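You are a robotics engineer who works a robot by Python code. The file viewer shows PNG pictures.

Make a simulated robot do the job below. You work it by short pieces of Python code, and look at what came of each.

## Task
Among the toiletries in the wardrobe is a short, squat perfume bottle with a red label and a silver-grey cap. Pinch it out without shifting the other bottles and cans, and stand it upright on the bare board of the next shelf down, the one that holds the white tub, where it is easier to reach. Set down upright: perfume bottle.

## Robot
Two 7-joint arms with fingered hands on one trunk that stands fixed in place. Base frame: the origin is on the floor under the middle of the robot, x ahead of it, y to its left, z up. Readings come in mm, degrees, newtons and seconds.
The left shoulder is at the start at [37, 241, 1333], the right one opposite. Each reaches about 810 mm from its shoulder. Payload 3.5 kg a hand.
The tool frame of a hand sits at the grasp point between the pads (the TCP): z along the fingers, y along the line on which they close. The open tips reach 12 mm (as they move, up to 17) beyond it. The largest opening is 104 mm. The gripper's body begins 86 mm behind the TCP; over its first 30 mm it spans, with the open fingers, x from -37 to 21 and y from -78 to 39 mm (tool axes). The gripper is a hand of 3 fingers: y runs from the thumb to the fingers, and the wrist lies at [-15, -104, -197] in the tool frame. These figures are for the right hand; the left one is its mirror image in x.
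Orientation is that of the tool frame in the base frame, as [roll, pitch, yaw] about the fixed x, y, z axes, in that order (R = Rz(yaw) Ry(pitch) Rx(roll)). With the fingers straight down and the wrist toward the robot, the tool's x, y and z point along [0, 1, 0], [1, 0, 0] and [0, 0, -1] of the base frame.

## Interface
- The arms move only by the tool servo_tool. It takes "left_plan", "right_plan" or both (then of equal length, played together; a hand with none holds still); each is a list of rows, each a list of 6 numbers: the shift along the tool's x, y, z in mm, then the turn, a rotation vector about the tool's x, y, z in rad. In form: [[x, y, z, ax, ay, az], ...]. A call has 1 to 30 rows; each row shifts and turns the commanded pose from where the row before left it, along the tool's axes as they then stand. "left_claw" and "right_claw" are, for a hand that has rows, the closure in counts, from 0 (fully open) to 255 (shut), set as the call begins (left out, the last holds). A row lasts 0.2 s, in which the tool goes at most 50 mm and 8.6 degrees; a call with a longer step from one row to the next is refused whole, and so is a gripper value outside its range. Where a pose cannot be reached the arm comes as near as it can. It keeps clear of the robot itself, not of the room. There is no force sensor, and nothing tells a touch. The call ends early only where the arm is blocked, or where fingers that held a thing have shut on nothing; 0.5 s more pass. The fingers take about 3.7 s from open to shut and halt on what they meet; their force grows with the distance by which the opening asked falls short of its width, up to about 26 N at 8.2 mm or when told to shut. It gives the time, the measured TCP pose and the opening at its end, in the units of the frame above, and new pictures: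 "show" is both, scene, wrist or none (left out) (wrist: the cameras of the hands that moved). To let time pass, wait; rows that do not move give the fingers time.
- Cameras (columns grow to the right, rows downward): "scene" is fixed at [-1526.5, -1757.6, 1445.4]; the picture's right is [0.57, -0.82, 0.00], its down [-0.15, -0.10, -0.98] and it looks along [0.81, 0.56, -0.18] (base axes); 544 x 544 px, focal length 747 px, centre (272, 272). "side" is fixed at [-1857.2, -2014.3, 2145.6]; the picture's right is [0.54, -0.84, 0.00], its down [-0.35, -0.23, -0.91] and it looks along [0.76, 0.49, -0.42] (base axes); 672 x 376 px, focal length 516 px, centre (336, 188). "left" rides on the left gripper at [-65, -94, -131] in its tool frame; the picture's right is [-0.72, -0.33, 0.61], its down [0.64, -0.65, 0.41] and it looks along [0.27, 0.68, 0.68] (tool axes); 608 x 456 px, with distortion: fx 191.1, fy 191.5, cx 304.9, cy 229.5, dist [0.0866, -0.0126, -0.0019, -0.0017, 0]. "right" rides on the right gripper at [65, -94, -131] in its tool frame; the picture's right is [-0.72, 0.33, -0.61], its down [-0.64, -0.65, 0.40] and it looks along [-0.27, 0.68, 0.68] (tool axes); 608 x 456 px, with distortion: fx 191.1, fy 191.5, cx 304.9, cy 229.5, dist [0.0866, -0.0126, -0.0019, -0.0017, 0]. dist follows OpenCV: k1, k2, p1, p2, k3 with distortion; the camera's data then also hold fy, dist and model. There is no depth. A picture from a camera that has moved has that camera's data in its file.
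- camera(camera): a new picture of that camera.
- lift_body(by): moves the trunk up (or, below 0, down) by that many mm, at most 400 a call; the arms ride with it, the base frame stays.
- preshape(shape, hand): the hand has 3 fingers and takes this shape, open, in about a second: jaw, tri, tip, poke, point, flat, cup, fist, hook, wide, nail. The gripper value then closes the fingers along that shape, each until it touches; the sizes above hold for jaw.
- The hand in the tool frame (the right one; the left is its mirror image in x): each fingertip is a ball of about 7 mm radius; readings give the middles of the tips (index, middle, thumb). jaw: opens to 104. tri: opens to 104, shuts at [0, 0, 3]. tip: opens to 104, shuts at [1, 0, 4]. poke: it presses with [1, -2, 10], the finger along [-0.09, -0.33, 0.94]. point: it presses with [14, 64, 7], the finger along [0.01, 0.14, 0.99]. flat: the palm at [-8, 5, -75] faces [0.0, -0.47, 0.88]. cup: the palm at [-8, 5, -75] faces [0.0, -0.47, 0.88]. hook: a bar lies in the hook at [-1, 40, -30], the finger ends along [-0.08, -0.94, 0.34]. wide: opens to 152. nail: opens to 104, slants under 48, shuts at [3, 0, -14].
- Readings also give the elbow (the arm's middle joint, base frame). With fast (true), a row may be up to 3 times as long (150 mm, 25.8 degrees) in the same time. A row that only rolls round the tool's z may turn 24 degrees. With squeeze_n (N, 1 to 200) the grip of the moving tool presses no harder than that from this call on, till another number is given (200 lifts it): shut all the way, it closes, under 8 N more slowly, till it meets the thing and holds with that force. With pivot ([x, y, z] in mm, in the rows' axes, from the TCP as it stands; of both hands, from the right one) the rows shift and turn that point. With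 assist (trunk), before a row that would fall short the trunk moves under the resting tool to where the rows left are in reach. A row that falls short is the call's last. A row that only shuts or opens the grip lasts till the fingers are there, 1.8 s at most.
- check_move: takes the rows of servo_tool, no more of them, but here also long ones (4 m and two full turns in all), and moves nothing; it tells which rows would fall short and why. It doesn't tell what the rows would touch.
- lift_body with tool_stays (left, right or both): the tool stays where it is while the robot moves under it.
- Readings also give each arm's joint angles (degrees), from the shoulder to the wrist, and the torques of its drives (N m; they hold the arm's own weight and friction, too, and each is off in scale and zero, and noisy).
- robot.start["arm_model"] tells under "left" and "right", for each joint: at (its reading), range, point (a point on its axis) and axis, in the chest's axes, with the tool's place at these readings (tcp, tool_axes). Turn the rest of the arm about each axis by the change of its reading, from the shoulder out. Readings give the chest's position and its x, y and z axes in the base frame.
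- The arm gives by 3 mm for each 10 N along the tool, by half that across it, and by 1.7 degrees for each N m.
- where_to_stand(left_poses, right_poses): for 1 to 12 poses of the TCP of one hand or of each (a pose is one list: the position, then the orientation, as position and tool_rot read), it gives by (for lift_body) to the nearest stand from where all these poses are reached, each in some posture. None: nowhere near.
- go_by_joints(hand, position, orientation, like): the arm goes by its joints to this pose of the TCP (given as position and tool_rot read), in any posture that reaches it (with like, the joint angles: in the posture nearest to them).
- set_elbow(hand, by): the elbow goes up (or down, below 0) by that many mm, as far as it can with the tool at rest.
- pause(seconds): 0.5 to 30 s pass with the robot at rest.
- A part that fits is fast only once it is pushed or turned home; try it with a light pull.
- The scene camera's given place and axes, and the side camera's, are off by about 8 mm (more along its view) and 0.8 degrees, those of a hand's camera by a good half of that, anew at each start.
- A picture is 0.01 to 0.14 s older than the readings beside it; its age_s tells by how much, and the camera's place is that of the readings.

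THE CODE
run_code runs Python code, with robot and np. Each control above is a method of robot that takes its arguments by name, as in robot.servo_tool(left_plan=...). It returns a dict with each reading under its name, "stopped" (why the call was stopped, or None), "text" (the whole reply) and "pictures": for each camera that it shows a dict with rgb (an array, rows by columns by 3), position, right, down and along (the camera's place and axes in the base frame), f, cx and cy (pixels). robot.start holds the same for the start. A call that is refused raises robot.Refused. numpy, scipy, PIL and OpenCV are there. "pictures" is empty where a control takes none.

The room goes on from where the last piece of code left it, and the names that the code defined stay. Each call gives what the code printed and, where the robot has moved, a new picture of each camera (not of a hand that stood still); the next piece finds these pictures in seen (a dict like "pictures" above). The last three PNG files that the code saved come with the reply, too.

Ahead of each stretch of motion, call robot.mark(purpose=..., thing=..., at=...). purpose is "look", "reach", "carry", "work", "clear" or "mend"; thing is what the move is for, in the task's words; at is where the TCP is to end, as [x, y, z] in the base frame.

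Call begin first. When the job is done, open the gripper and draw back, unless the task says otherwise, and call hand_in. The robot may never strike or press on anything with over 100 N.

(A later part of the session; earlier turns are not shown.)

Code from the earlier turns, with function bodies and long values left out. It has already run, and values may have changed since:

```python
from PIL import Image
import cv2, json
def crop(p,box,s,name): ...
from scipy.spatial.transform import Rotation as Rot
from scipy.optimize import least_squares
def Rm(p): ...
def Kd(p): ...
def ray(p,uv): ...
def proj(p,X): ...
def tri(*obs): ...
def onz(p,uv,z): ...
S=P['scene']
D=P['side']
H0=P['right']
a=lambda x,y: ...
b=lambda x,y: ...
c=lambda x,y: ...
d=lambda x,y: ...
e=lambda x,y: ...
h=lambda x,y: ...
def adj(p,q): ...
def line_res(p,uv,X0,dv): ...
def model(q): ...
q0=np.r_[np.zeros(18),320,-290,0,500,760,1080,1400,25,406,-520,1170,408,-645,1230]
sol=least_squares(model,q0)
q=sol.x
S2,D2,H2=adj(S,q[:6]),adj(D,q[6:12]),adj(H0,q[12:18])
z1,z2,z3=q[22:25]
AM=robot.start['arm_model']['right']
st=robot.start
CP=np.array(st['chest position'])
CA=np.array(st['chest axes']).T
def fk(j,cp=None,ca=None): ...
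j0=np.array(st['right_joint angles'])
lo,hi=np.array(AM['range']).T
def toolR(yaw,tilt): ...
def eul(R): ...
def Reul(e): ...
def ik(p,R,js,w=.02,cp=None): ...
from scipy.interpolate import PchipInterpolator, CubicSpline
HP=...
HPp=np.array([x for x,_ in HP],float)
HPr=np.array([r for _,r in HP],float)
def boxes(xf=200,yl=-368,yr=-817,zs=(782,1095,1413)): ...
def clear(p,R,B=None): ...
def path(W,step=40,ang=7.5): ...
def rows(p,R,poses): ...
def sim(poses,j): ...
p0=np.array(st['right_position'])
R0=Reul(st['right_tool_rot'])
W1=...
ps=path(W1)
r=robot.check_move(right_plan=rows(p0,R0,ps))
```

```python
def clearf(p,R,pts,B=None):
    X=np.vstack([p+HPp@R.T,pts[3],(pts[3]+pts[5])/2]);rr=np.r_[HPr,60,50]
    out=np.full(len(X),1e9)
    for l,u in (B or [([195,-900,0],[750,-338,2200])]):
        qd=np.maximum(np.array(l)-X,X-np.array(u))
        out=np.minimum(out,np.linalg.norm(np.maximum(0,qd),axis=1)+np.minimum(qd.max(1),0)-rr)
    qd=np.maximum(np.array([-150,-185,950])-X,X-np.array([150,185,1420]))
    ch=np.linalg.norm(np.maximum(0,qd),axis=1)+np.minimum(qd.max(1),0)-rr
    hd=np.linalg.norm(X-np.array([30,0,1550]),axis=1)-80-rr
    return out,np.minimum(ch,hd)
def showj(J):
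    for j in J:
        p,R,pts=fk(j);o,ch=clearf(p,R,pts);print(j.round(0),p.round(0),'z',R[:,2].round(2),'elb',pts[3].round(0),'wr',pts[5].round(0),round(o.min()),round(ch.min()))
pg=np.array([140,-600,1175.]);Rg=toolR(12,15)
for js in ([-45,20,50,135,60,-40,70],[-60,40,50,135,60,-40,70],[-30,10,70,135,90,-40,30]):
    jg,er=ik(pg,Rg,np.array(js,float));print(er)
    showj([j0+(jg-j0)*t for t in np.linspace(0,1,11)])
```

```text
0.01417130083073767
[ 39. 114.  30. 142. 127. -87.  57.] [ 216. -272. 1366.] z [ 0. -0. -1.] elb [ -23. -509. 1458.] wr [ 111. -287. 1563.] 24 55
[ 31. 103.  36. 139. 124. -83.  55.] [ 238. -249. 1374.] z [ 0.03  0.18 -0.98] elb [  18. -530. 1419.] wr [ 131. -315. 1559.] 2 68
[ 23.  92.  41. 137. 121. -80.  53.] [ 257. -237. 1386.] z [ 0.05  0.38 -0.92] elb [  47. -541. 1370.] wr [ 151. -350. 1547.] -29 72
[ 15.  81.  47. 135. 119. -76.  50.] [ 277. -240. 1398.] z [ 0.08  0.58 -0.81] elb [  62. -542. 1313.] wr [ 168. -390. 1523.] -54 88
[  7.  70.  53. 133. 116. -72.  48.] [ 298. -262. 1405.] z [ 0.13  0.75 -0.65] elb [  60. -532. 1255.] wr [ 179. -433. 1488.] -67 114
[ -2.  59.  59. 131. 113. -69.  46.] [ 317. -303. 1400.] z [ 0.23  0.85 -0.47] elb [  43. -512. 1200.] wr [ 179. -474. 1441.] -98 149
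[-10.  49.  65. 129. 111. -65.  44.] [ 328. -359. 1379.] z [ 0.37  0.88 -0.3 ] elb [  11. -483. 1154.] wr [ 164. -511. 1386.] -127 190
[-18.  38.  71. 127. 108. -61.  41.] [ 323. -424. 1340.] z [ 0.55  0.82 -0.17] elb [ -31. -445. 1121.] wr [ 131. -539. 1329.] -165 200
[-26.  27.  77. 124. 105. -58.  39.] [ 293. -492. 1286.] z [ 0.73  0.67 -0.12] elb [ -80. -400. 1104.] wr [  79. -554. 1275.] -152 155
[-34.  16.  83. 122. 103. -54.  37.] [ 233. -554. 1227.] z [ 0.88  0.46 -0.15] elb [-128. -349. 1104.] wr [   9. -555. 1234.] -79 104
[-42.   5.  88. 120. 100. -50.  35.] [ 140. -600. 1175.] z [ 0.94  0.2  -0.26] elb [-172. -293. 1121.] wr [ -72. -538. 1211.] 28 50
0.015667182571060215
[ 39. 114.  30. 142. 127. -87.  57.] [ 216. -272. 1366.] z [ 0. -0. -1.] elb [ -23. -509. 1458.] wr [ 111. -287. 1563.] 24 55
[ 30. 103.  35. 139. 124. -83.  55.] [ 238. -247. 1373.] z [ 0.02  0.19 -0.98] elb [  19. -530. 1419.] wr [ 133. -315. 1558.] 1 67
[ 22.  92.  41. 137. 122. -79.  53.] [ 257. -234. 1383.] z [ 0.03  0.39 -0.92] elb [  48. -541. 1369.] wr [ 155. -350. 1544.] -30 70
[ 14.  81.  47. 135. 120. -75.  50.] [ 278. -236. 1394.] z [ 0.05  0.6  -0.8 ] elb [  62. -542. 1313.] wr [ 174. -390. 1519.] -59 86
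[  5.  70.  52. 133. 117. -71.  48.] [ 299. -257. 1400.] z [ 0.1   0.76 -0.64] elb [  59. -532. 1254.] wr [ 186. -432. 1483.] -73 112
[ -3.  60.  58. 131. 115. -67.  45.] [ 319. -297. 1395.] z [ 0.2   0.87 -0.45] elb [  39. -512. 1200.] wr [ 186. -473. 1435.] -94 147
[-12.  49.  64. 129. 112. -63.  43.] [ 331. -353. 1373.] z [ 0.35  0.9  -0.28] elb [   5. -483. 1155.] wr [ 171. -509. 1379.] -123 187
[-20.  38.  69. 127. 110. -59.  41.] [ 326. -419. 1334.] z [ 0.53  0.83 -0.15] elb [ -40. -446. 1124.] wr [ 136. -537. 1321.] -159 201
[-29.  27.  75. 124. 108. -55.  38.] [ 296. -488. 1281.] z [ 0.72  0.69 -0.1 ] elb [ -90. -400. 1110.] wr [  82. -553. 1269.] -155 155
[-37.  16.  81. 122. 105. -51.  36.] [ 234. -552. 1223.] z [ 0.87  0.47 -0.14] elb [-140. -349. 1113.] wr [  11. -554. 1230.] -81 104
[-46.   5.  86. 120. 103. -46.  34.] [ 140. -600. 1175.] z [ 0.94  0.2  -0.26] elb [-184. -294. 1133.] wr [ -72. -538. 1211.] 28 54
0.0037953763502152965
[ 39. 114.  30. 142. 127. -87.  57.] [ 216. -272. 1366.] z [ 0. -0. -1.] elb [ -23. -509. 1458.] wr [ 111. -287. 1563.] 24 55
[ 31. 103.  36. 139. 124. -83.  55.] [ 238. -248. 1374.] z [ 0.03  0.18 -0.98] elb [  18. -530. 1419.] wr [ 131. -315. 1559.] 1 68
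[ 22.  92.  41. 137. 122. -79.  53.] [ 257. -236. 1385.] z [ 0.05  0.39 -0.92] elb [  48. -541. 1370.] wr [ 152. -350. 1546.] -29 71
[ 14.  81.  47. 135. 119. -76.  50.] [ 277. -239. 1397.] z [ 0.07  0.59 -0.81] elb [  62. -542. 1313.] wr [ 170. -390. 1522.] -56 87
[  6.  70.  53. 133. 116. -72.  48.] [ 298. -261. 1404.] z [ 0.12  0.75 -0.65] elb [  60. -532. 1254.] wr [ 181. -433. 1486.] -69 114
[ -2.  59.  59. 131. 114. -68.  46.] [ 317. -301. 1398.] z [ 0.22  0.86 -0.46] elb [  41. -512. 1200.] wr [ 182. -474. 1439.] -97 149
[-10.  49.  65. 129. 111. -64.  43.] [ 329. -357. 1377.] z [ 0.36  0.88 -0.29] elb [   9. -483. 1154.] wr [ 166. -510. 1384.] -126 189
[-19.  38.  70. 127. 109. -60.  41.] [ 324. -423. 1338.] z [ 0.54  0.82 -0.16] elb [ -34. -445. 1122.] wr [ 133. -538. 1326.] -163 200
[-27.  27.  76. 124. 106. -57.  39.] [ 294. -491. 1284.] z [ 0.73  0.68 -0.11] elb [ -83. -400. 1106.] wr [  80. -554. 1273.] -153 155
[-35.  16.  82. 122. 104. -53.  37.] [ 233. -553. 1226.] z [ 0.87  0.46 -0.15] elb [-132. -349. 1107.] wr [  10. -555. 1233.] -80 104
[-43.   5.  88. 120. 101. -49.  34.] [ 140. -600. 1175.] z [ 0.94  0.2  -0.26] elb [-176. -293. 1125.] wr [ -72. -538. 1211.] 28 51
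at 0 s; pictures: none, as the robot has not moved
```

```python
import time
AX=np.array(AM['axis']);AX=AX/np.linalg.norm(AX,axis=1)[:,None];PT=np.array(AM['point']);AT=np.array(AM['at'])
def fkb(J,cp=None):
    cp=CP if cp is None else cp
    n=len(J);R=np.tile(np.eye(3),(n,1,1));t=np.zeros((n,3));pts=[]
    for i in range(7):
        pts.append(R@PT[i]+t)
        Ri=Rot.from_rotvec(np.radians(J[:,i]-AT[i])[:,None]*AX[i]).as_matrix()
        t=np.einsum('nij,nj->ni',R,PT[i]-Ri@PT[i])+t;R=R@Ri
    return cp+(R@np.array(AM['tcp'])+t)@CA.T,CA@R@np.array(AM['tool_axes']).T,cp+np.stack(pts,1)@CA.T
def sdf(X,l,u):
    qd=np.maximum(np.array(l)-X,X-np.array(u));return np.linalg.norm(np.maximum(0,qd),axis=-1)+np.minimum(qd.max(-1),0)
def clb(J):
    p,R,pts=fkb(J)
    X=np.concatenate([p[:,None]+np.einsum('nij,kj->nki',R,HPp),pts[:,3:4],(pts[:,3:4]+pts[:,5:6])/2],1);rr=np.r_[HPr,60,50]
    return p,R,sdf(X,[195,-900,0],[750,-338,2200])-rr,np.minimum(sdf(X,[-150,-185,950],[150,185,1420]),np.linalg.norm(X-[30,0,1550],axis=-1)-80)-rr
N=20
pg=np.array([140,-600,1175.]);Rg=toolR(12,15)
jg,_=ik(pg,Rg,np.array([-45,20,50,135,60,-40,70.]))
def cost(x):
    J=np.vstack([j0,x.reshape(-1,7),jg]);p,R,w,ch=clb(J)
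    mg=np.r_[np.linspace(24,50,4),np.full(N-7,50),np.linspace(50,28,4)][:,None]
    dR=Rot.from_matrix(np.transpose(R[:-1],(0,2,1))@R[1:]).as_rotvec()
    return np.r_[np.diff(J,axis=0).ravel()*.5,np.diff(J,2,axis=0).ravel(),np.diff(p,axis=0).ravel()*.15,dR.ravel()*40,np.maximum(0,mg-w).ravel(),np.maximum(0,40-ch).ravel()]
t0=time.time()
tt=np.linspace(0,1,N+1)[1:-1,None]
Ji=j0+(jg-j0)*tt+np.sin(np.pi*tt)*np.array([20,20,40,-10,0,-20,0])
so=least_squares(cost,np.clip(Ji,lo+5,hi-3).ravel(),bounds=(np.tile(lo+4,N-1),np.tile(hi-2,N-1)),max_nfev=60)
JP=np.vstack([j0,so.x.reshape(-1,7),jg]);print(so.cost,time.time()-t0);showj(JP)
ps=[fk(j)[:2] for j in JP[1:]]
print(robot.check_move(right_plan=rows(p0,R0,ps))['text'])
```

```text
844.4928698301558 3.240046262741089
[ 39. 114.  30. 142. 127. -87.  57.] [ 216. -272. 1366.] z [ 0. -0. -1.] elb [ -23. -509. 1458.] wr [ 111. -287. 1563.] 24 55
[ 37. 109.  41. 141. 129. -91.  59.] [ 199. -260. 1385.] z [ 0.08  0.04 -1.  ] elb [  -8. -520. 1439.] wr [  82. -291. 1573.] 34 64
[ 34. 103.  53. 140. 132. -95.  61.] [ 180. -254. 1402.] z [ 0.15  0.1  -0.98] elb [   6. -529. 1418.] wr [  50. -303. 1577.] 47 66
[ 32.  97.  65. 140. 135. -98.  62.] [ 159. -254. 1415.] z [ 0.23  0.18 -0.96] elb [  18. -536. 1394.] wr [  17. -322. 1574.] 50 69
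[  29.   92.   76.  139.  137. -100.   62.] [ 138. -259. 1425.] z [ 0.31  0.26 -0.91] elb [  28. -541. 1368.] wr [ -14. -345. 1564.] 53 64
[  26.   86.   87.  137.  140. -102.   62.] [ 119. -269. 1431.] z [ 0.38  0.35 -0.86] elb [  36. -543. 1340.] wr [ -42. -373. 1548.] 50 67
[  23.   80.   97.  136.  141. -104.   62.] [ 103. -284. 1434.] z [ 0.45  0.44 -0.78] elb [  43. -542. 1308.] wr [ -64. -402. 1525.] 49 84
[  18.   73.  106.  134.  141. -106.   60.] [  93. -305. 1433.] z [ 0.5   0.52 -0.69] elb [  47. -537. 1271.] wr [ -80. -432. 1498.] 50 108
[  13.   66.  114.  132.  140. -107.   57.] [  87. -328. 1429.] z [ 0.55  0.58 -0.59] elb [  45. -526. 1234.] wr [ -92. -457. 1468.] 49 133
[   8.   59.  119.  131.  138. -107.   54.] [  87. -352. 1421.] z [ 0.6   0.62 -0.51] elb [  36. -511. 1196.] wr [ -98. -476. 1439.] 50 150
[   2.   51.  123.  130.  135. -106.   50.] [  89. -377. 1410.] z [ 0.65  0.63 -0.42] elb [  21. -490. 1162.] wr [-105. -489. 1412.] 50 167
[  -3.   44.  126.  129.  132. -104.   46.] [  90. -402. 1398.] z [ 0.7   0.62 -0.35] elb [   1. -466. 1134.] wr [-111. -498. 1388.] 50 184
[  -8.   37.  126.  128.  128. -101.   43.] [  92. -427. 1383.] z [ 0.74  0.6  -0.3 ] elb [ -23. -439. 1112.] wr [-117. -504. 1367.] 50 194
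[-13.  30. 126. 127. 125. -97.  39.] [  95. -453. 1366.] z [ 0.79  0.56 -0.26] elb [ -48. -411. 1097.] wr [-121. -509. 1349.] 50 166
[-18.  24. 123. 126. 121. -93.  37.] [  98. -478. 1346.] z [ 0.83  0.51 -0.24] elb [ -72. -383. 1089.] wr [-122. -513. 1332.] 50 138
[-23.  18. 120. 125. 118. -87.  35.] [ 102. -503. 1324.] z [ 0.86  0.45 -0.22] elb [ -95. -358. 1087.] wr [-121. -518. 1316.] 50 113
[-27.  14. 115. 124. 114. -81.  33.] [ 105. -528. 1299.] z [ 0.89  0.4  -0.22] elb [-116. -336. 1090.] wr [-118. -523. 1299.] 50 91
[-31.  10. 110. 123. 111. -74.  33.] [ 109. -551. 1272.] z [ 0.91  0.34 -0.22] elb [-134. -318. 1096.] wr [-113. -528. 1280.] 50 73
[-35.   7. 103. 122. 107. -67.  33.] [ 119. -571. 1242.] z [ 0.93  0.29 -0.23] elb [-149. -306. 1103.] wr [-101. -533. 1260.] 43 61
[-39.   6.  96. 121. 104. -59.  33.] [ 130. -587. 1210.] z [ 0.94  0.25 -0.24] elb [-161. -298. 1112.] wr [ -86. -537. 1237.] 35 54
[-42.   5.  88. 120. 100. -50.  35.] [ 140. -600. 1175.] z [ 0.94  0.2  -0.26] elb [-172. -293. 1121.] wr [ -72. -538. 1211.] 28 50
every row is in reach
right fingertips at the last pose, as now bent (base frame): [[156.0, -655.0, 1181.0], [153.0, -657.0, 1164.0], [130.0, -541.0, 1175.0]]
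at 0 s; pictures: scene, side
```

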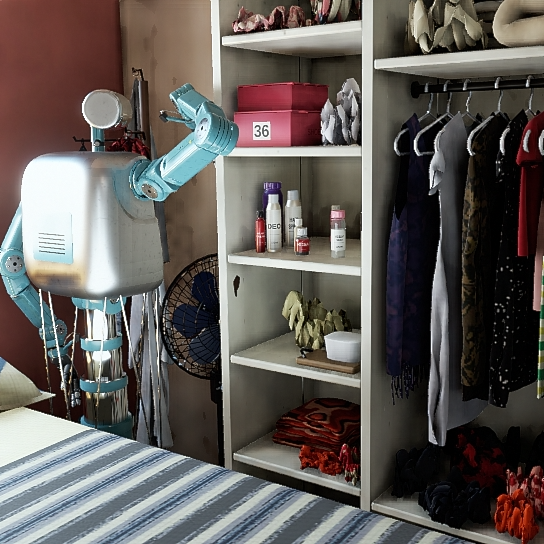

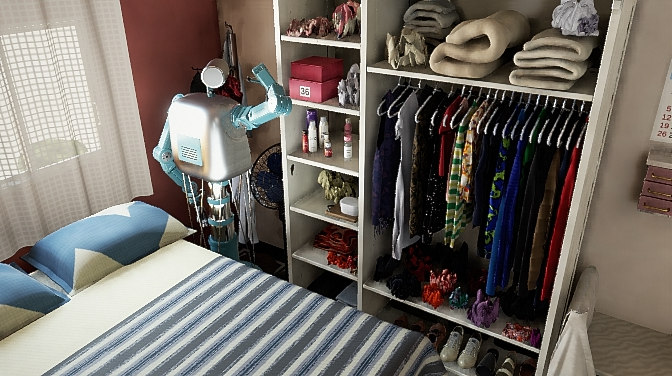

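```python
rest=[(np.array(p,float),toolR(y,15)) for p,y in [([300,-570,1130],12),([300,-570,1150],12),([135,-590,1150],12),([135,-520,850],12),([285,-480,840],12),([285,-480,815],12),([130,-510,850],12)]]
print(robot.check_move(right_plan=rows(p0,R0,ps+rest))['text'])
rw=np.array(rows(p0,R0,ps));print(np.linalg.norm(rw[:,:3],axis=1),np.degrees(np.linalg.norm(rw[:,3:],axis=1)))
sim(rest,jg)
```

```text
every row is in reach
right fingertips at the last pose, as now bent (base frame): [[146.0, -565.0, 856.0], [143.0, -567.0, 839.0], [119.0, -451.0, 850.0]]
[28.19 26.02 24.72 23.63 22.84 22.38 23.16 24.31 25.69 26.94 28.09 29.33 30.7  32.17 33.65 35.12 36.35 36.84 37.91 38.33] [6.43 6.79 7.19 7.5  7.72 7.72 7.59 7.67 7.49 7.76 7.93 8.   7.95 7.78 7.53 7.27 6.88 5.82 5.36 4.87]
[ 300. -570. 1130.] [-18.   6.  67. 125.  60. -49.  50.] 0.0 elb [ -56. -298. 1051.] wr [  88. -508. 1166.] (13, (3, 1))
[ 300. -570. 1150.] [-18.   8.  69. 127.  59. -52.  54.] 0.0 elb [ -55. -308. 1052.] wr [  88. -508. 1186.] (33, (3, 1))
[ 135. -590. 1150.] [-27.   1.  95. 119.  93. -65.  31.] 0.0 elb [-114. -275. 1073.] wr [ -77. -528. 1186.] (57, (3, 1))
[ 135. -520.  850.] [ -9.  -8.  94.  69. 100. -71. -34.] 0.0 elb [ -26. -228. 1037.] wr [ -77. -458.  887.] (66, (2, 1))
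[ 285. -480.  840.] [  5. -15.  87.  77.  90. -57. -35.] 0.0 elb [  52. -188. 1034.] wr [  73. -418.  877.] (32, (0, 10))
[ 285. -480.  815.] [  6. -12.  88.  68.  93. -59. -42.] 0.0 elb [  55. -205. 1032.] wr [  73. -418.  852.] (11, (2, 1))
[ 130. -510.  850.] [ -9.  -9.  95.  71. 100. -72. -34.] 0.0 elb [ -28. -219. 1038.] wr [ -82. -448.  887.] (70, (2, 1))
at 0 s; pictures: scene, side
```

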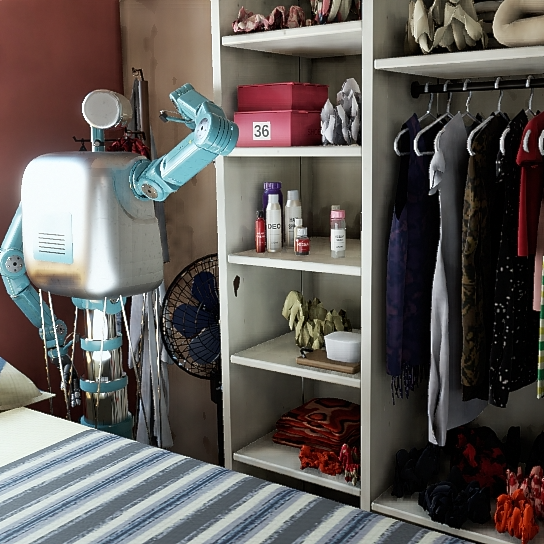

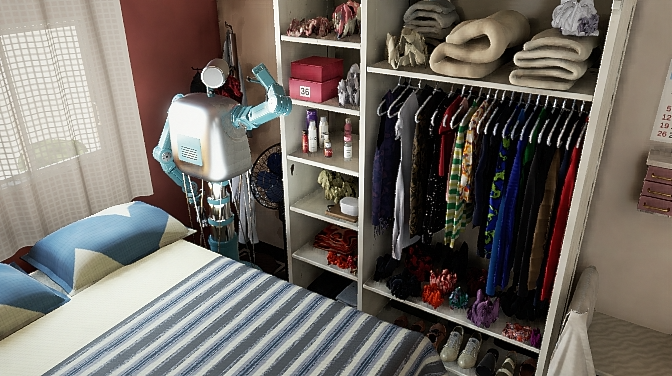

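```python
def rep(r):
    for k in ['stopped','time_s','right_position','right_tool_rot','right_grip_width','right_fingertips','right_joint angles','right_joint torques','right_elbow','chest position']: print(k,r.get(k))
robot.mark(purpose='reach',thing='perfume bottle',at=[float(x) for x in ps[16][0]])
r1=robot.servo_tool(right_plan=rows(p0,R0,ps[:17]),right_claw=60,show='both');rep(r1)
H1=r1['pictures']['right'];crop(H1,(0,0,608,456),2,'a.png')
```

```text
stopped None
time_s 4.1
right_position [110.7, -549.7, 1272.9]
right_tool_rot [138.1, -72.3, 63.7]
right_grip_width 81.2
right_fingertips [[6.3, 47.0, 4.6], [-11.0, 47.1, 3.7], [0.5, -47.5, 3.3]]
right_joint angles [-13.7, 17.4, 117.8, 123.3, 100.8, -93.2, 38.2]
right_joint torques [-3.16, 8.61, 1.75, 2.32, 0.67, 0.58, 0.0]
right_elbow [-56.0, -354.5, 1069.3]
chest position [17.8, 0.5, 1333.6]
at 4 s; pictures: scene, right, side, a.png
```

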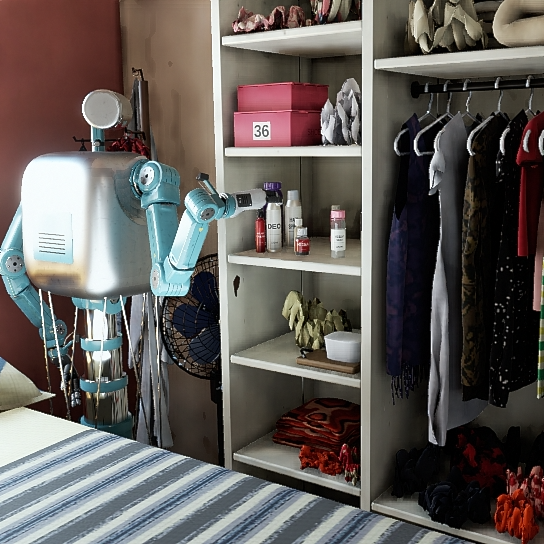

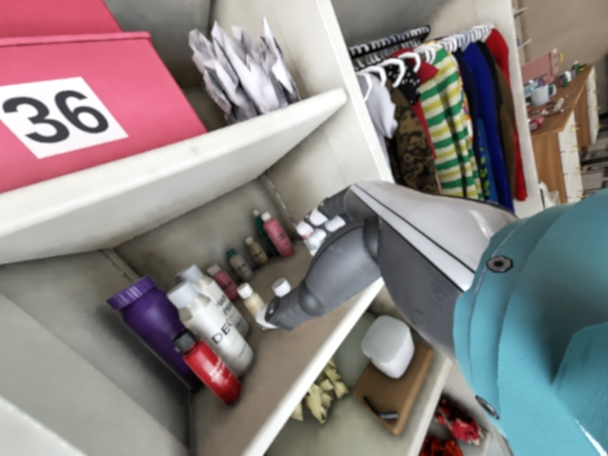

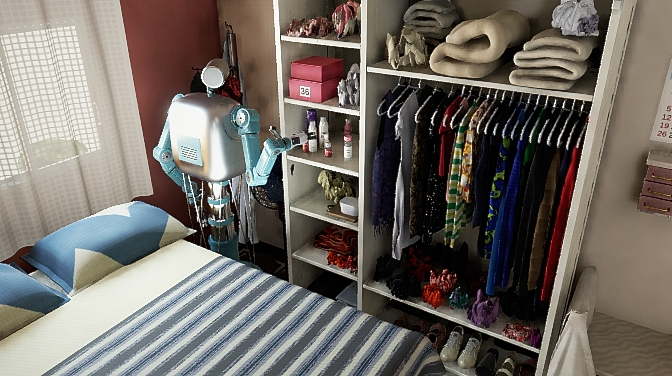

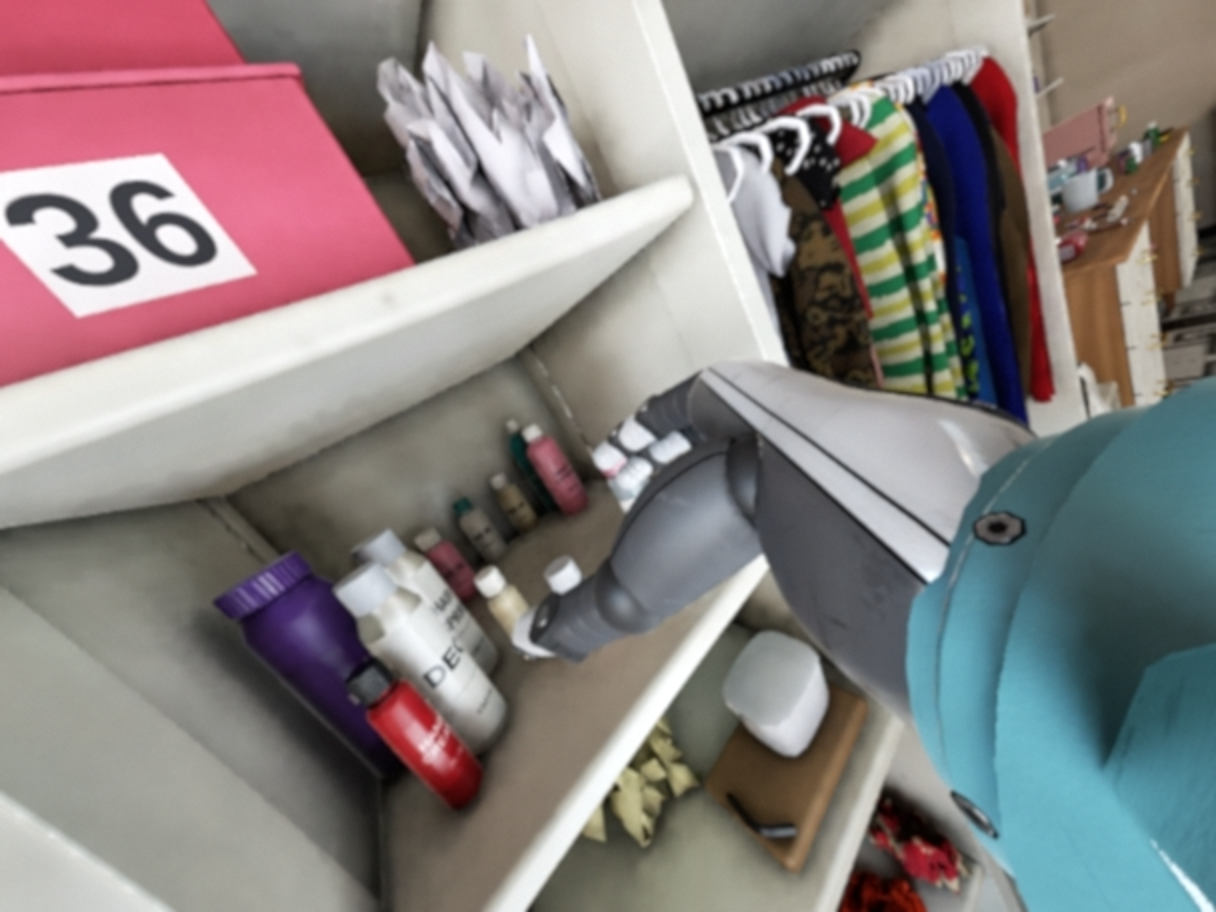

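```python
S1=r1['pictures']['scene'];D1=seen['side']
crop(H1,(150,190,350,410),5,'a.png')
crop(S1,(190,100,310,230),8,'b.png')
crop(H1,(240,270,470,456),5,'c.png')
H1a=adj(H1,q[12:18])
print(proj(H1a,[q[26:29],q[29:32],[203.7,-817.5,1413.4],[203.7,-817.5,1095]])*2)
```

```text
[[561.65 571.89]
 [612.11 457.95]
 [682.21 187.75]
 [806.14 495.89]]
at 4 s; pictures: a.png, b.png, c.png
```

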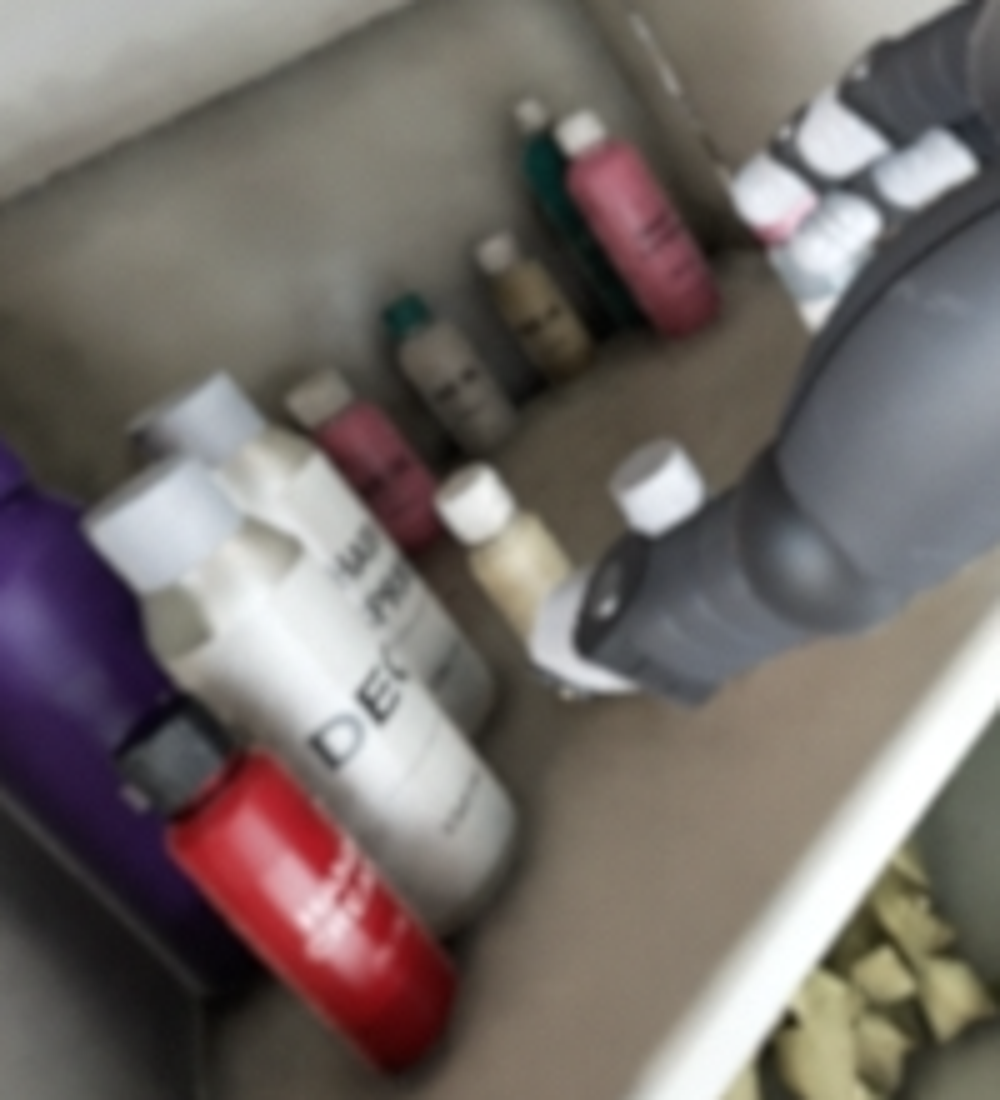

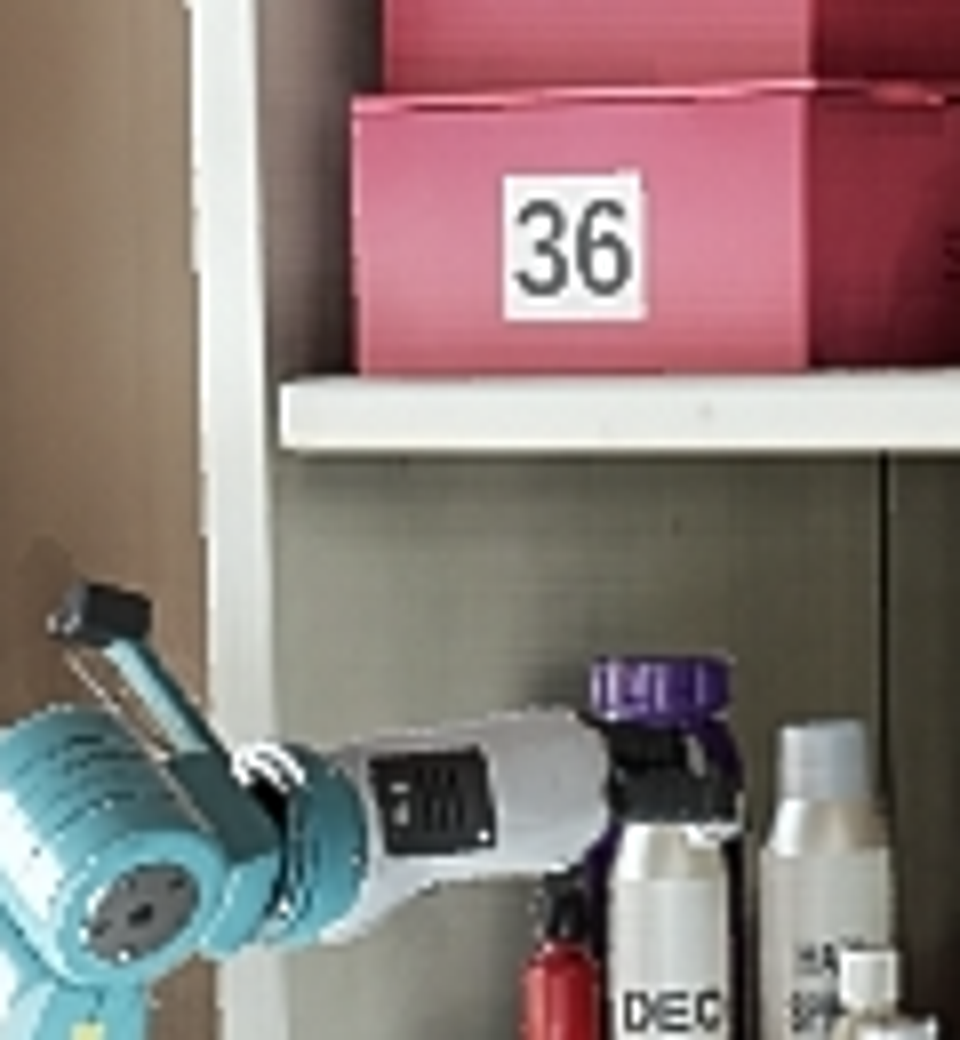

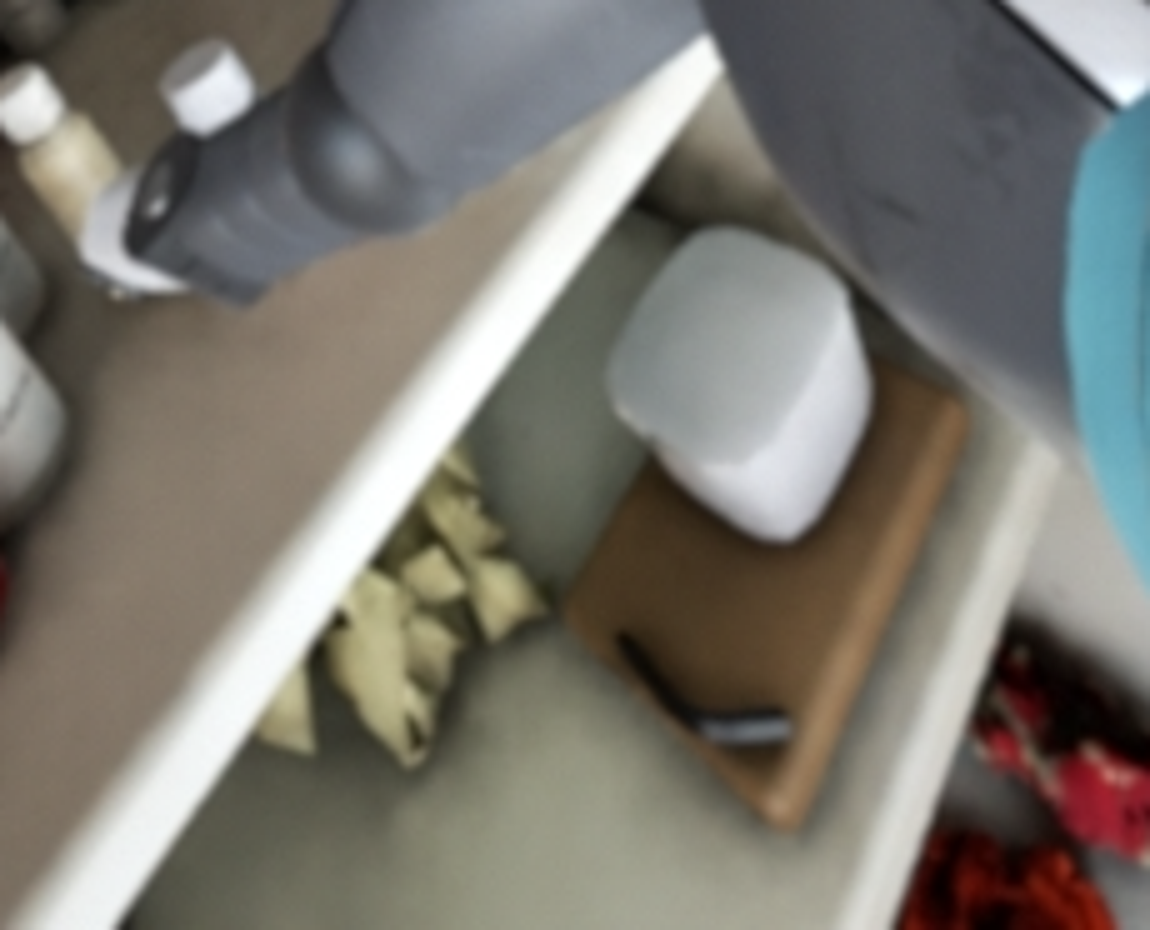

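```python
from scipy.spatial.transform import Slerp
def curve(pa,Ra,pts,Rb,n,ease=False):
    W=np.vstack([pa,pts]).astype(float);s=np.r_[0,np.cumsum(np.linalg.norm(np.diff(W,axis=0),axis=1))]
    f=PchipInterpolator(s/s[-1],W);sl=Slerp([0,1],Rot.from_matrix([Ra,Rb]))
    t=np.linspace(0,1,n+1)[1:]
    if ease:t=1-(1-t)**1.6
    return [(f(x),sl(x).as_matrix()) for x in t]
pc,Rc=ps[16]
ps2=curve(pc,Rc,[[119,-572,1240],[140,-595,1185],[185,-596,1148]],toolR(12,15),5)
print([clear(*x) for x in ps2])
ck=robot.check_move(right_plan=rows(pc,Rc,ps2))['text'];print(ck)
if 'every row' in ck:
    robot.mark(purpose='reach',thing='perfume bottle',at=[185,-596,1148])
    r2=robot.servo_tool(right_plan=rows(pc,Rc,ps2),show='both');rep(r2);pc,Rc=ps2[-1]
    HH2=robot.camera(camera='right')['pictures']['right'];crop(HH2,(150,170,370,390),5,'a.png');crop(HH2,(0,0,608,456),2,'b.png')
    crop(r2['pictures']['scene'],(190,170,350,290),7,'c.png')
```

```text
[(131, (4, 0)), (120, (3, 1)), (88, (3, 1)), (59, (3, 1)), (31, (3, 1))]
every row is in reach
right fingertips at the last pose, as now bent (base frame): [[200.0, -640.0, 1153.0], [196.0, -641.0, 1137.0], [178.0, -549.0, 1148.0]]
stopped None
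time_s 5.7
right_position [185.6, -593.2, 1146.5]
right_tool_rot [179.7, -75.2, 12.4]
right_grip_width 81.2
right_fingertips [[6.3, 47.0, 4.6], [-11.0, 47.1, 3.7], [0.5, -47.5, 3.3]]
right_joint angles [-2.8, 4.9, 100.0, 121.4, 74.6, -82.1, 31.3]
right_joint torques [-1.51, 8.73, 1.07, 3.16, 1.11, 0.45, -0.04]
right_elbow [2.9, -297.6, 1035.5]
chest position [17.7, 0.4, 1334.1]
at 6 s; pictures: scene, right, side, a.png, b.png, c.png
```

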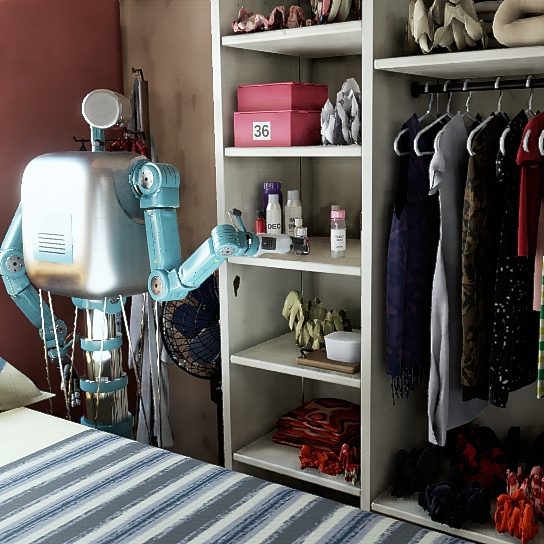

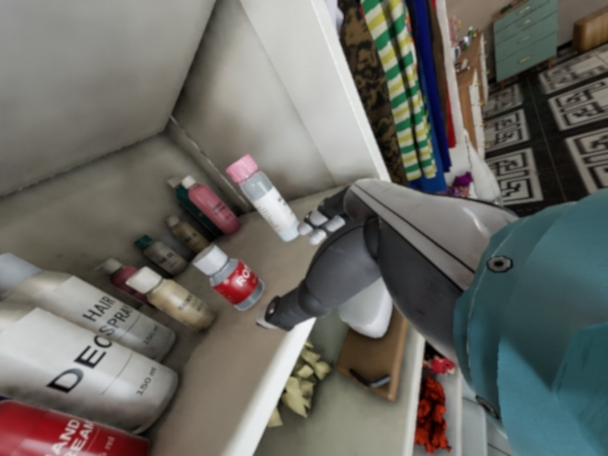

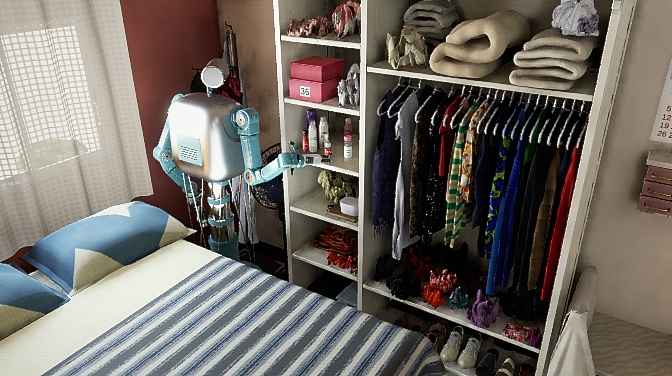

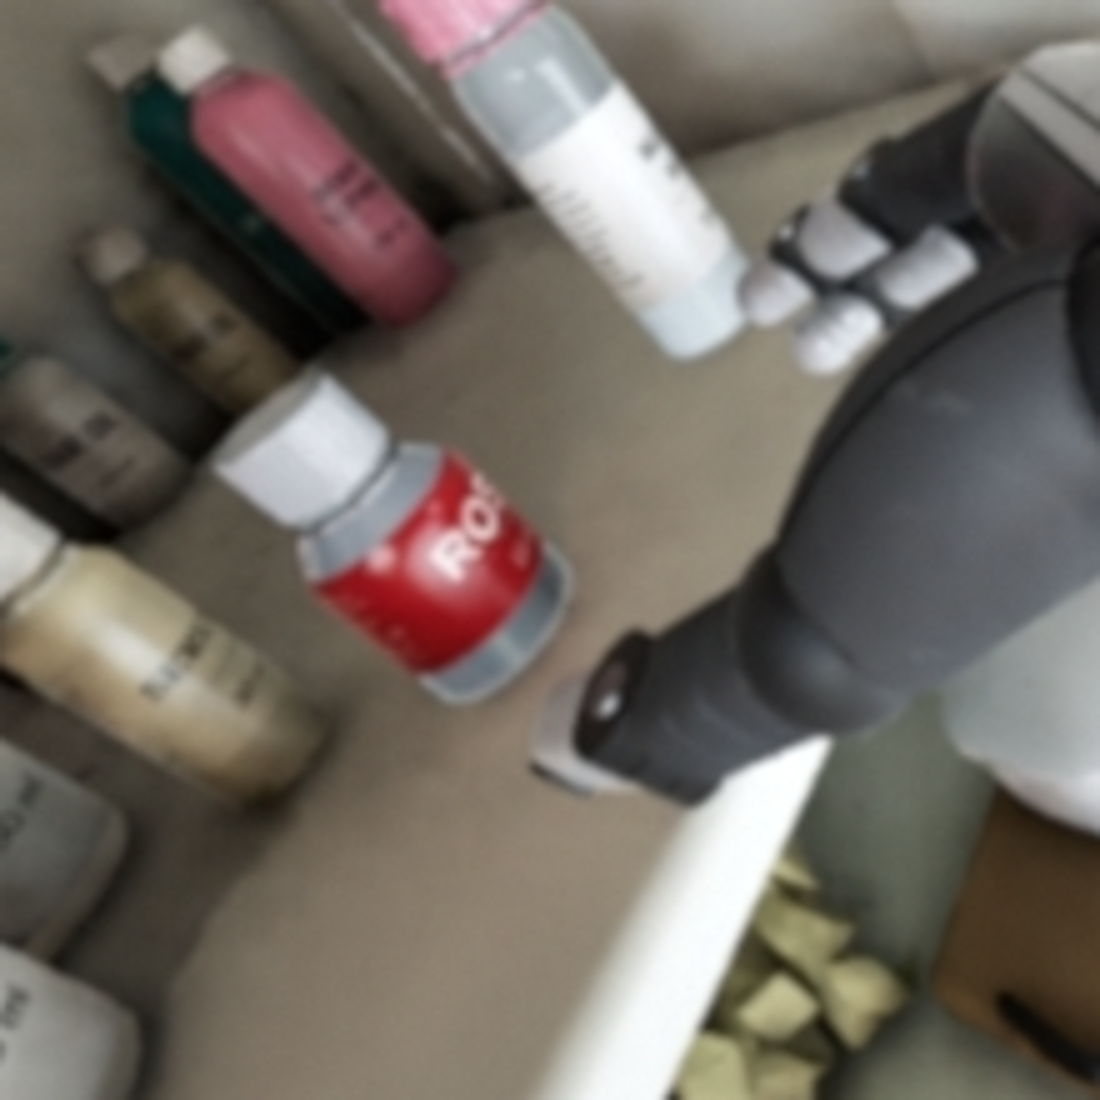

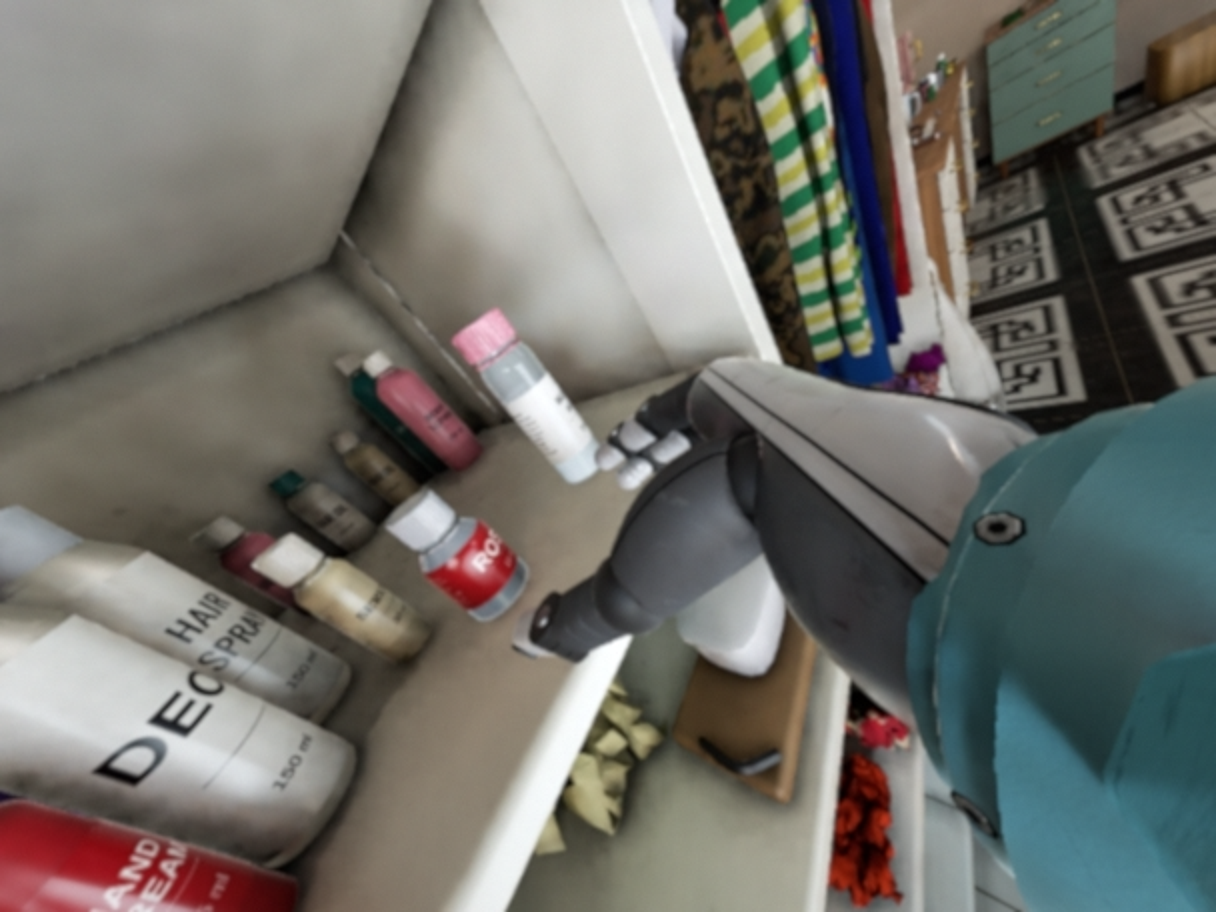

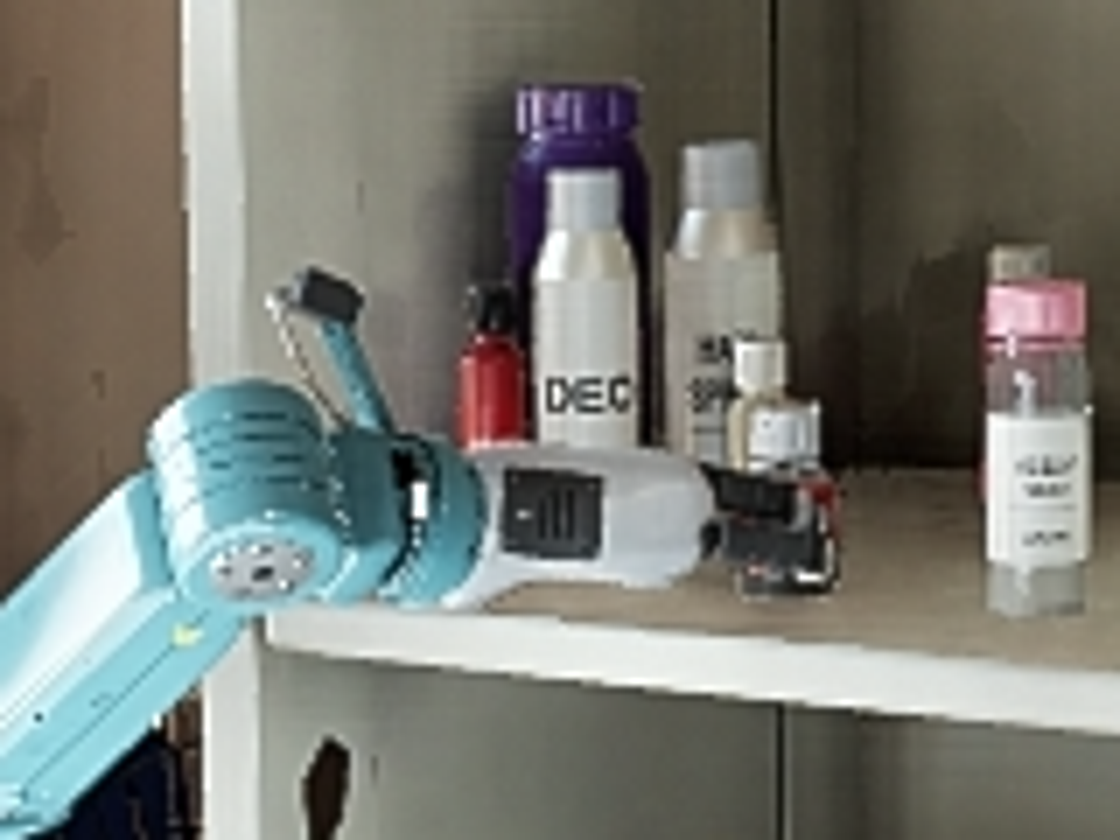

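```python
h1a=lambda x,y:(150+x/5-.5,190+y/5-.5)
h1c=lambda x,y:(240+x/5-.5,270+y/5-.5)
f2=lambda x,y:(x/2-.5,y/2-.5)
h2a=lambda x,y:(150+x/5-.5,170+y/5-.5)
s8=lambda x,y:(190+x/8,100+y/8)
s7=lambda x,y:(190+x/7,170+y/7)
def tips(r): return np.array(r['right_position'])+np.array(r['right_fingertips'])@Reul(r['right_tool_rot']).T
def model2(q):
    r=list(model(q[:32]))
    s,dd=adj(S,q[0:6]),adj(D,q[6:12]);A=adj(H1,q[12:18]+q[51:57]);B=adj(HH2,q[12:18]+q[57:63])
    x0,y0,yaw,W,z1,z2,z3,t=q[18:26]
    u=np.array([np.sin(np.radians(yaw)),-np.cos(np.radians(yaw)),0]);F=lambda w,z:np.array([x0,y0,z])+u*w
    perf=q[26:29];pink=q[29:32];small,deo,TR,BR,BL,wood=q[32:50].reshape(6,3);rad=q[50]
    def pt(p,uv,X,sg=.6): r.extend((proj(p,X)[0]-uv)/sg)
    def ln(p,uv,X,dv,sg=1.): r.append(line_res(p,uv,X,dv)/sg)
    def sil(p,uv,sg):
        o,v=ray(p,uv);n=np.array([-v[1],v[0]])/np.hypot(*v[:2]);r.append((abs(n@(perf-o)[:2])-rad)/sg)
    pt(A,h1a(645,465),perf);pt(B,h2a(267,418),perf);pt(B,f2(474,323),pink,1)
    pt(A,h1a(463,482),small);pt(B,f2(272,549),small,1);pt(s,a(585,483),small);pt(dd,b(515,400),small)
    pt(A,h1a(140,490),deo,1);pt(s,a(408,312),deo);pt(dd,b(373,260),deo)
    for X,u1,u2 in [(TR,(163,153),(641,173)),(BR,(257,273),(646,319)),(BL,(78,317),(505,319))]: pt(A,f2(*u1),X);pt(s,s8(*u2),X)
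    pt(A,h1c(795,830),wood,1);pt(B,f2(789,802),wood,1);pt(s,c(572,660),wood);pt(adj(H0,q[12:18]),h(492,338),wood,1.5);r.append((wood[2]-z1-1)/2)
    pt(s,s8(280,383),F(0,z3));pt(s,s8(281,448),F(0,z3-t))
    pt(A,f2(685,176),F(W,z3),2);pt(A,f2(694,200),F(W,z3-t),2)
    for uv in [(0,388),(415,264)]:ln(A,f2(*uv),F(0,z3),u,1.5)
    for uv in [(120,928),(720,70)]:ln(A,h1c(*uv),F(0,z2-t),u)
    for uv in [(15,915),(690,40)]:ln(A,h1c(*uv),F(0,z2),u,1.5)
    ln(A,h1c(895,928),F(0,z1-t),u);ln(A,h1c(845,928),F(0,z1),u,1.5);pt(A,h1c(1040,440),F(W,z1),2)
    for uv in [(497,910),(632,638)]:ln(B,f2(*uv),F(0,z2-t),u,1.5)
    for uv in [(440,905),(592,655)]:ln(B,f2(*uv),F(0,z2),u,2)
    for uv in [(826,910),(850,690)]:ln(B,f2(*uv),F(0,z1-t),u)
    for uv in [(318,590),(415,675),(460,455),(545,540)]:sil(B,h2a(*uv),.7)
    for uv in [(565,670),(662,670)]:sil(s,a(*uv),1.5)
    T=tips(r2);pt(B,h2a(770,293),T[0],1.5);pt(B,h2a(828,343),T[1],1.5)
    pt(s,s8(118,618),A['position'],2);pt(s,s7(338,298),B['position'],2)
    r.extend(q[51:63]/np.tile([.6,.6,.6,.2,.2,.2],2))
    return np.array(r)
q0=np.r_[q[:32],353,-524,1195,328,-449,1268,220,-520,1490,220,-520,1435,220,-460,1435,228,-593,782,21,np.zeros(12)]
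sol=least_squares(model2,q0,loss='soft_l1',f_scale=1.5);qq=sol.x;sd=np.sqrt(np.diag(np.linalg.inv(sol.jac.T@sol.jac)))
print(qq[:18].reshape(3,6));print(qq[18:32]);print(sd[18:32]);print(qq[32:50].reshape(6,3),qq[50:]);print(sol.fun.round(1))
def overlay(p,box,s,name,curves=(),pts=()):
    im=Image.fromarray(p['rgb']).crop(box);im=np.array(im.resize((im.width*s,im.height*s),Image.BICUBIC));off=.5 if 'dist' in p else 0
    for C in curves:
        uv=(proj(p,C)+off-box[:2])*s;cv2.polylines(im,[uv.round().astype(np.int32)],False,(0,255,0),1,cv2.LINE_AA)
    for X in pts:
        uv=((proj(p,X)[0]+off-box[:2])*s).round().astype(int);cv2.circle(im,(int(uv[0]),int(uv[1])),4,(255,255,0),-1)
    Image.fromarray(im).save(name)
th=np.linspace(0,2*np.pi,50)
circ=lambda x,y,z,r:np.c_[x+r*np.cos(th),y+r*np.sin(th),np.full(50,z)]
px,py,pz=qq[26:29];z2=qq[23]
overlay(adj(HH2,qq[12:18]+qq[57:63]),(150,170,370,390),5,'a.png',[circ(px,py,z2,qq[50]),circ(px,py,z2+50,qq[50]),circ(px,py,pz,15)],tips(r2))
overlay(adj(r2['pictures']['scene'],qq[:6]),(250,200,350,290),10,'b.png',[circ(px,py,z2,qq[50]),circ(px,py,pz,15)],tips(r2))
```

```text
[[ -5.99   2.04 -10.6    0.12  -0.81   0.84]
 [ -0.46   1.87   5.95  -0.53  -0.14   0.23]
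 [  4.61   2.24   3.69  -0.     0.33  -0.66]]
[ 198.11 -367.67    0.11  449.85  787.3  1100.54 1417.62   23.41  290.64 -574.2  1182.8   301.07 -688.21 1237.27]
[2.7  2.85 0.28 2.16 3.12 2.34 2.2  0.88 3.4  2.26 2.22 3.42 2.7  2.22]
[[ 345.74 -526.06 1201.85]
 [ 316.94 -454.1  1274.89]
 [ 214.96 -518.44 1489.44]
 [ 216.24 -518.02 1439.81]
 [ 214.79 -458.13 1439.03]
 [ 221.58 -595.62  789.08]] [20.73 -0.05  0.18  0.22 -0.04 -0.03 -0.06  0.07 -0.18 -0.1   0.07 -0.06  0.02]
[-0.3 -0.6  0.1 -0.2 -0.1  0.3 -0.2  0.4  0.3 -0.5 -1.  -0.2 -0.3  0.1  0.4  0.1  0.3 -0.   0.4  0.3 -0.4  0.7  0.6 -0.  -1.3 -0.2 -0.4  0.  -0.4
 -0.1  0.8 -1.1 -1.3  0.3  0.3  0.4  0.5  0.1  0.1 -0.1  0.8 -3.1  0.1 -0.8  0.6  0.6  0.2  0.6  0.1  0.6  0.8 -0.7 -0.1  0.4 -0.3  0.7  2.1 -0.3
  0.9  1.5  0.6  1.4 -0.7  0.3 -1.3  0.2 -1.3  1.4 -0.1  0.2  0.7 -0.9 -0.2  0.4  1.2  0.6  0.9 -0.   0.9 -1.9 -0.1 -0.   0.6 -1.2 -0.2  0.1  0.1
  0.6 -0.  -0.3  0.3 -0.3 -0.1 -0.2 -0.1 -0.1  0.1 -0.  -0.1  0.3  0.   0.  -0.2 -0.2  0.1  0.1 -0.5 -0.8 -0.  -0.   0.1  0.1 -0.1  0.1  0.5  0.2
  0.4  0.1  0.2 -1.   0.4  0.3 -0.2  0.4 -0.2 -0.4 -0.6  0.2  1.1  0.  -0.7  0.8 -0.3 -0.5  0.4  1.4  0.2  1.  -4.3 -1.7 -0.3 -1.8  1.2  1.1  1.
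 -1.   0.4  0.5  0.2 -0.6  0.1 -0.1 -0.3  0.2 -0.1  1.5  1.4  1.3  2.  -0.1  0.3  0.4 -0.2 -0.1 -0.3  0.1 -0.3 -0.2  0.3 -0.3  0.1]
at 6 s; pictures: a.png, b.png
```

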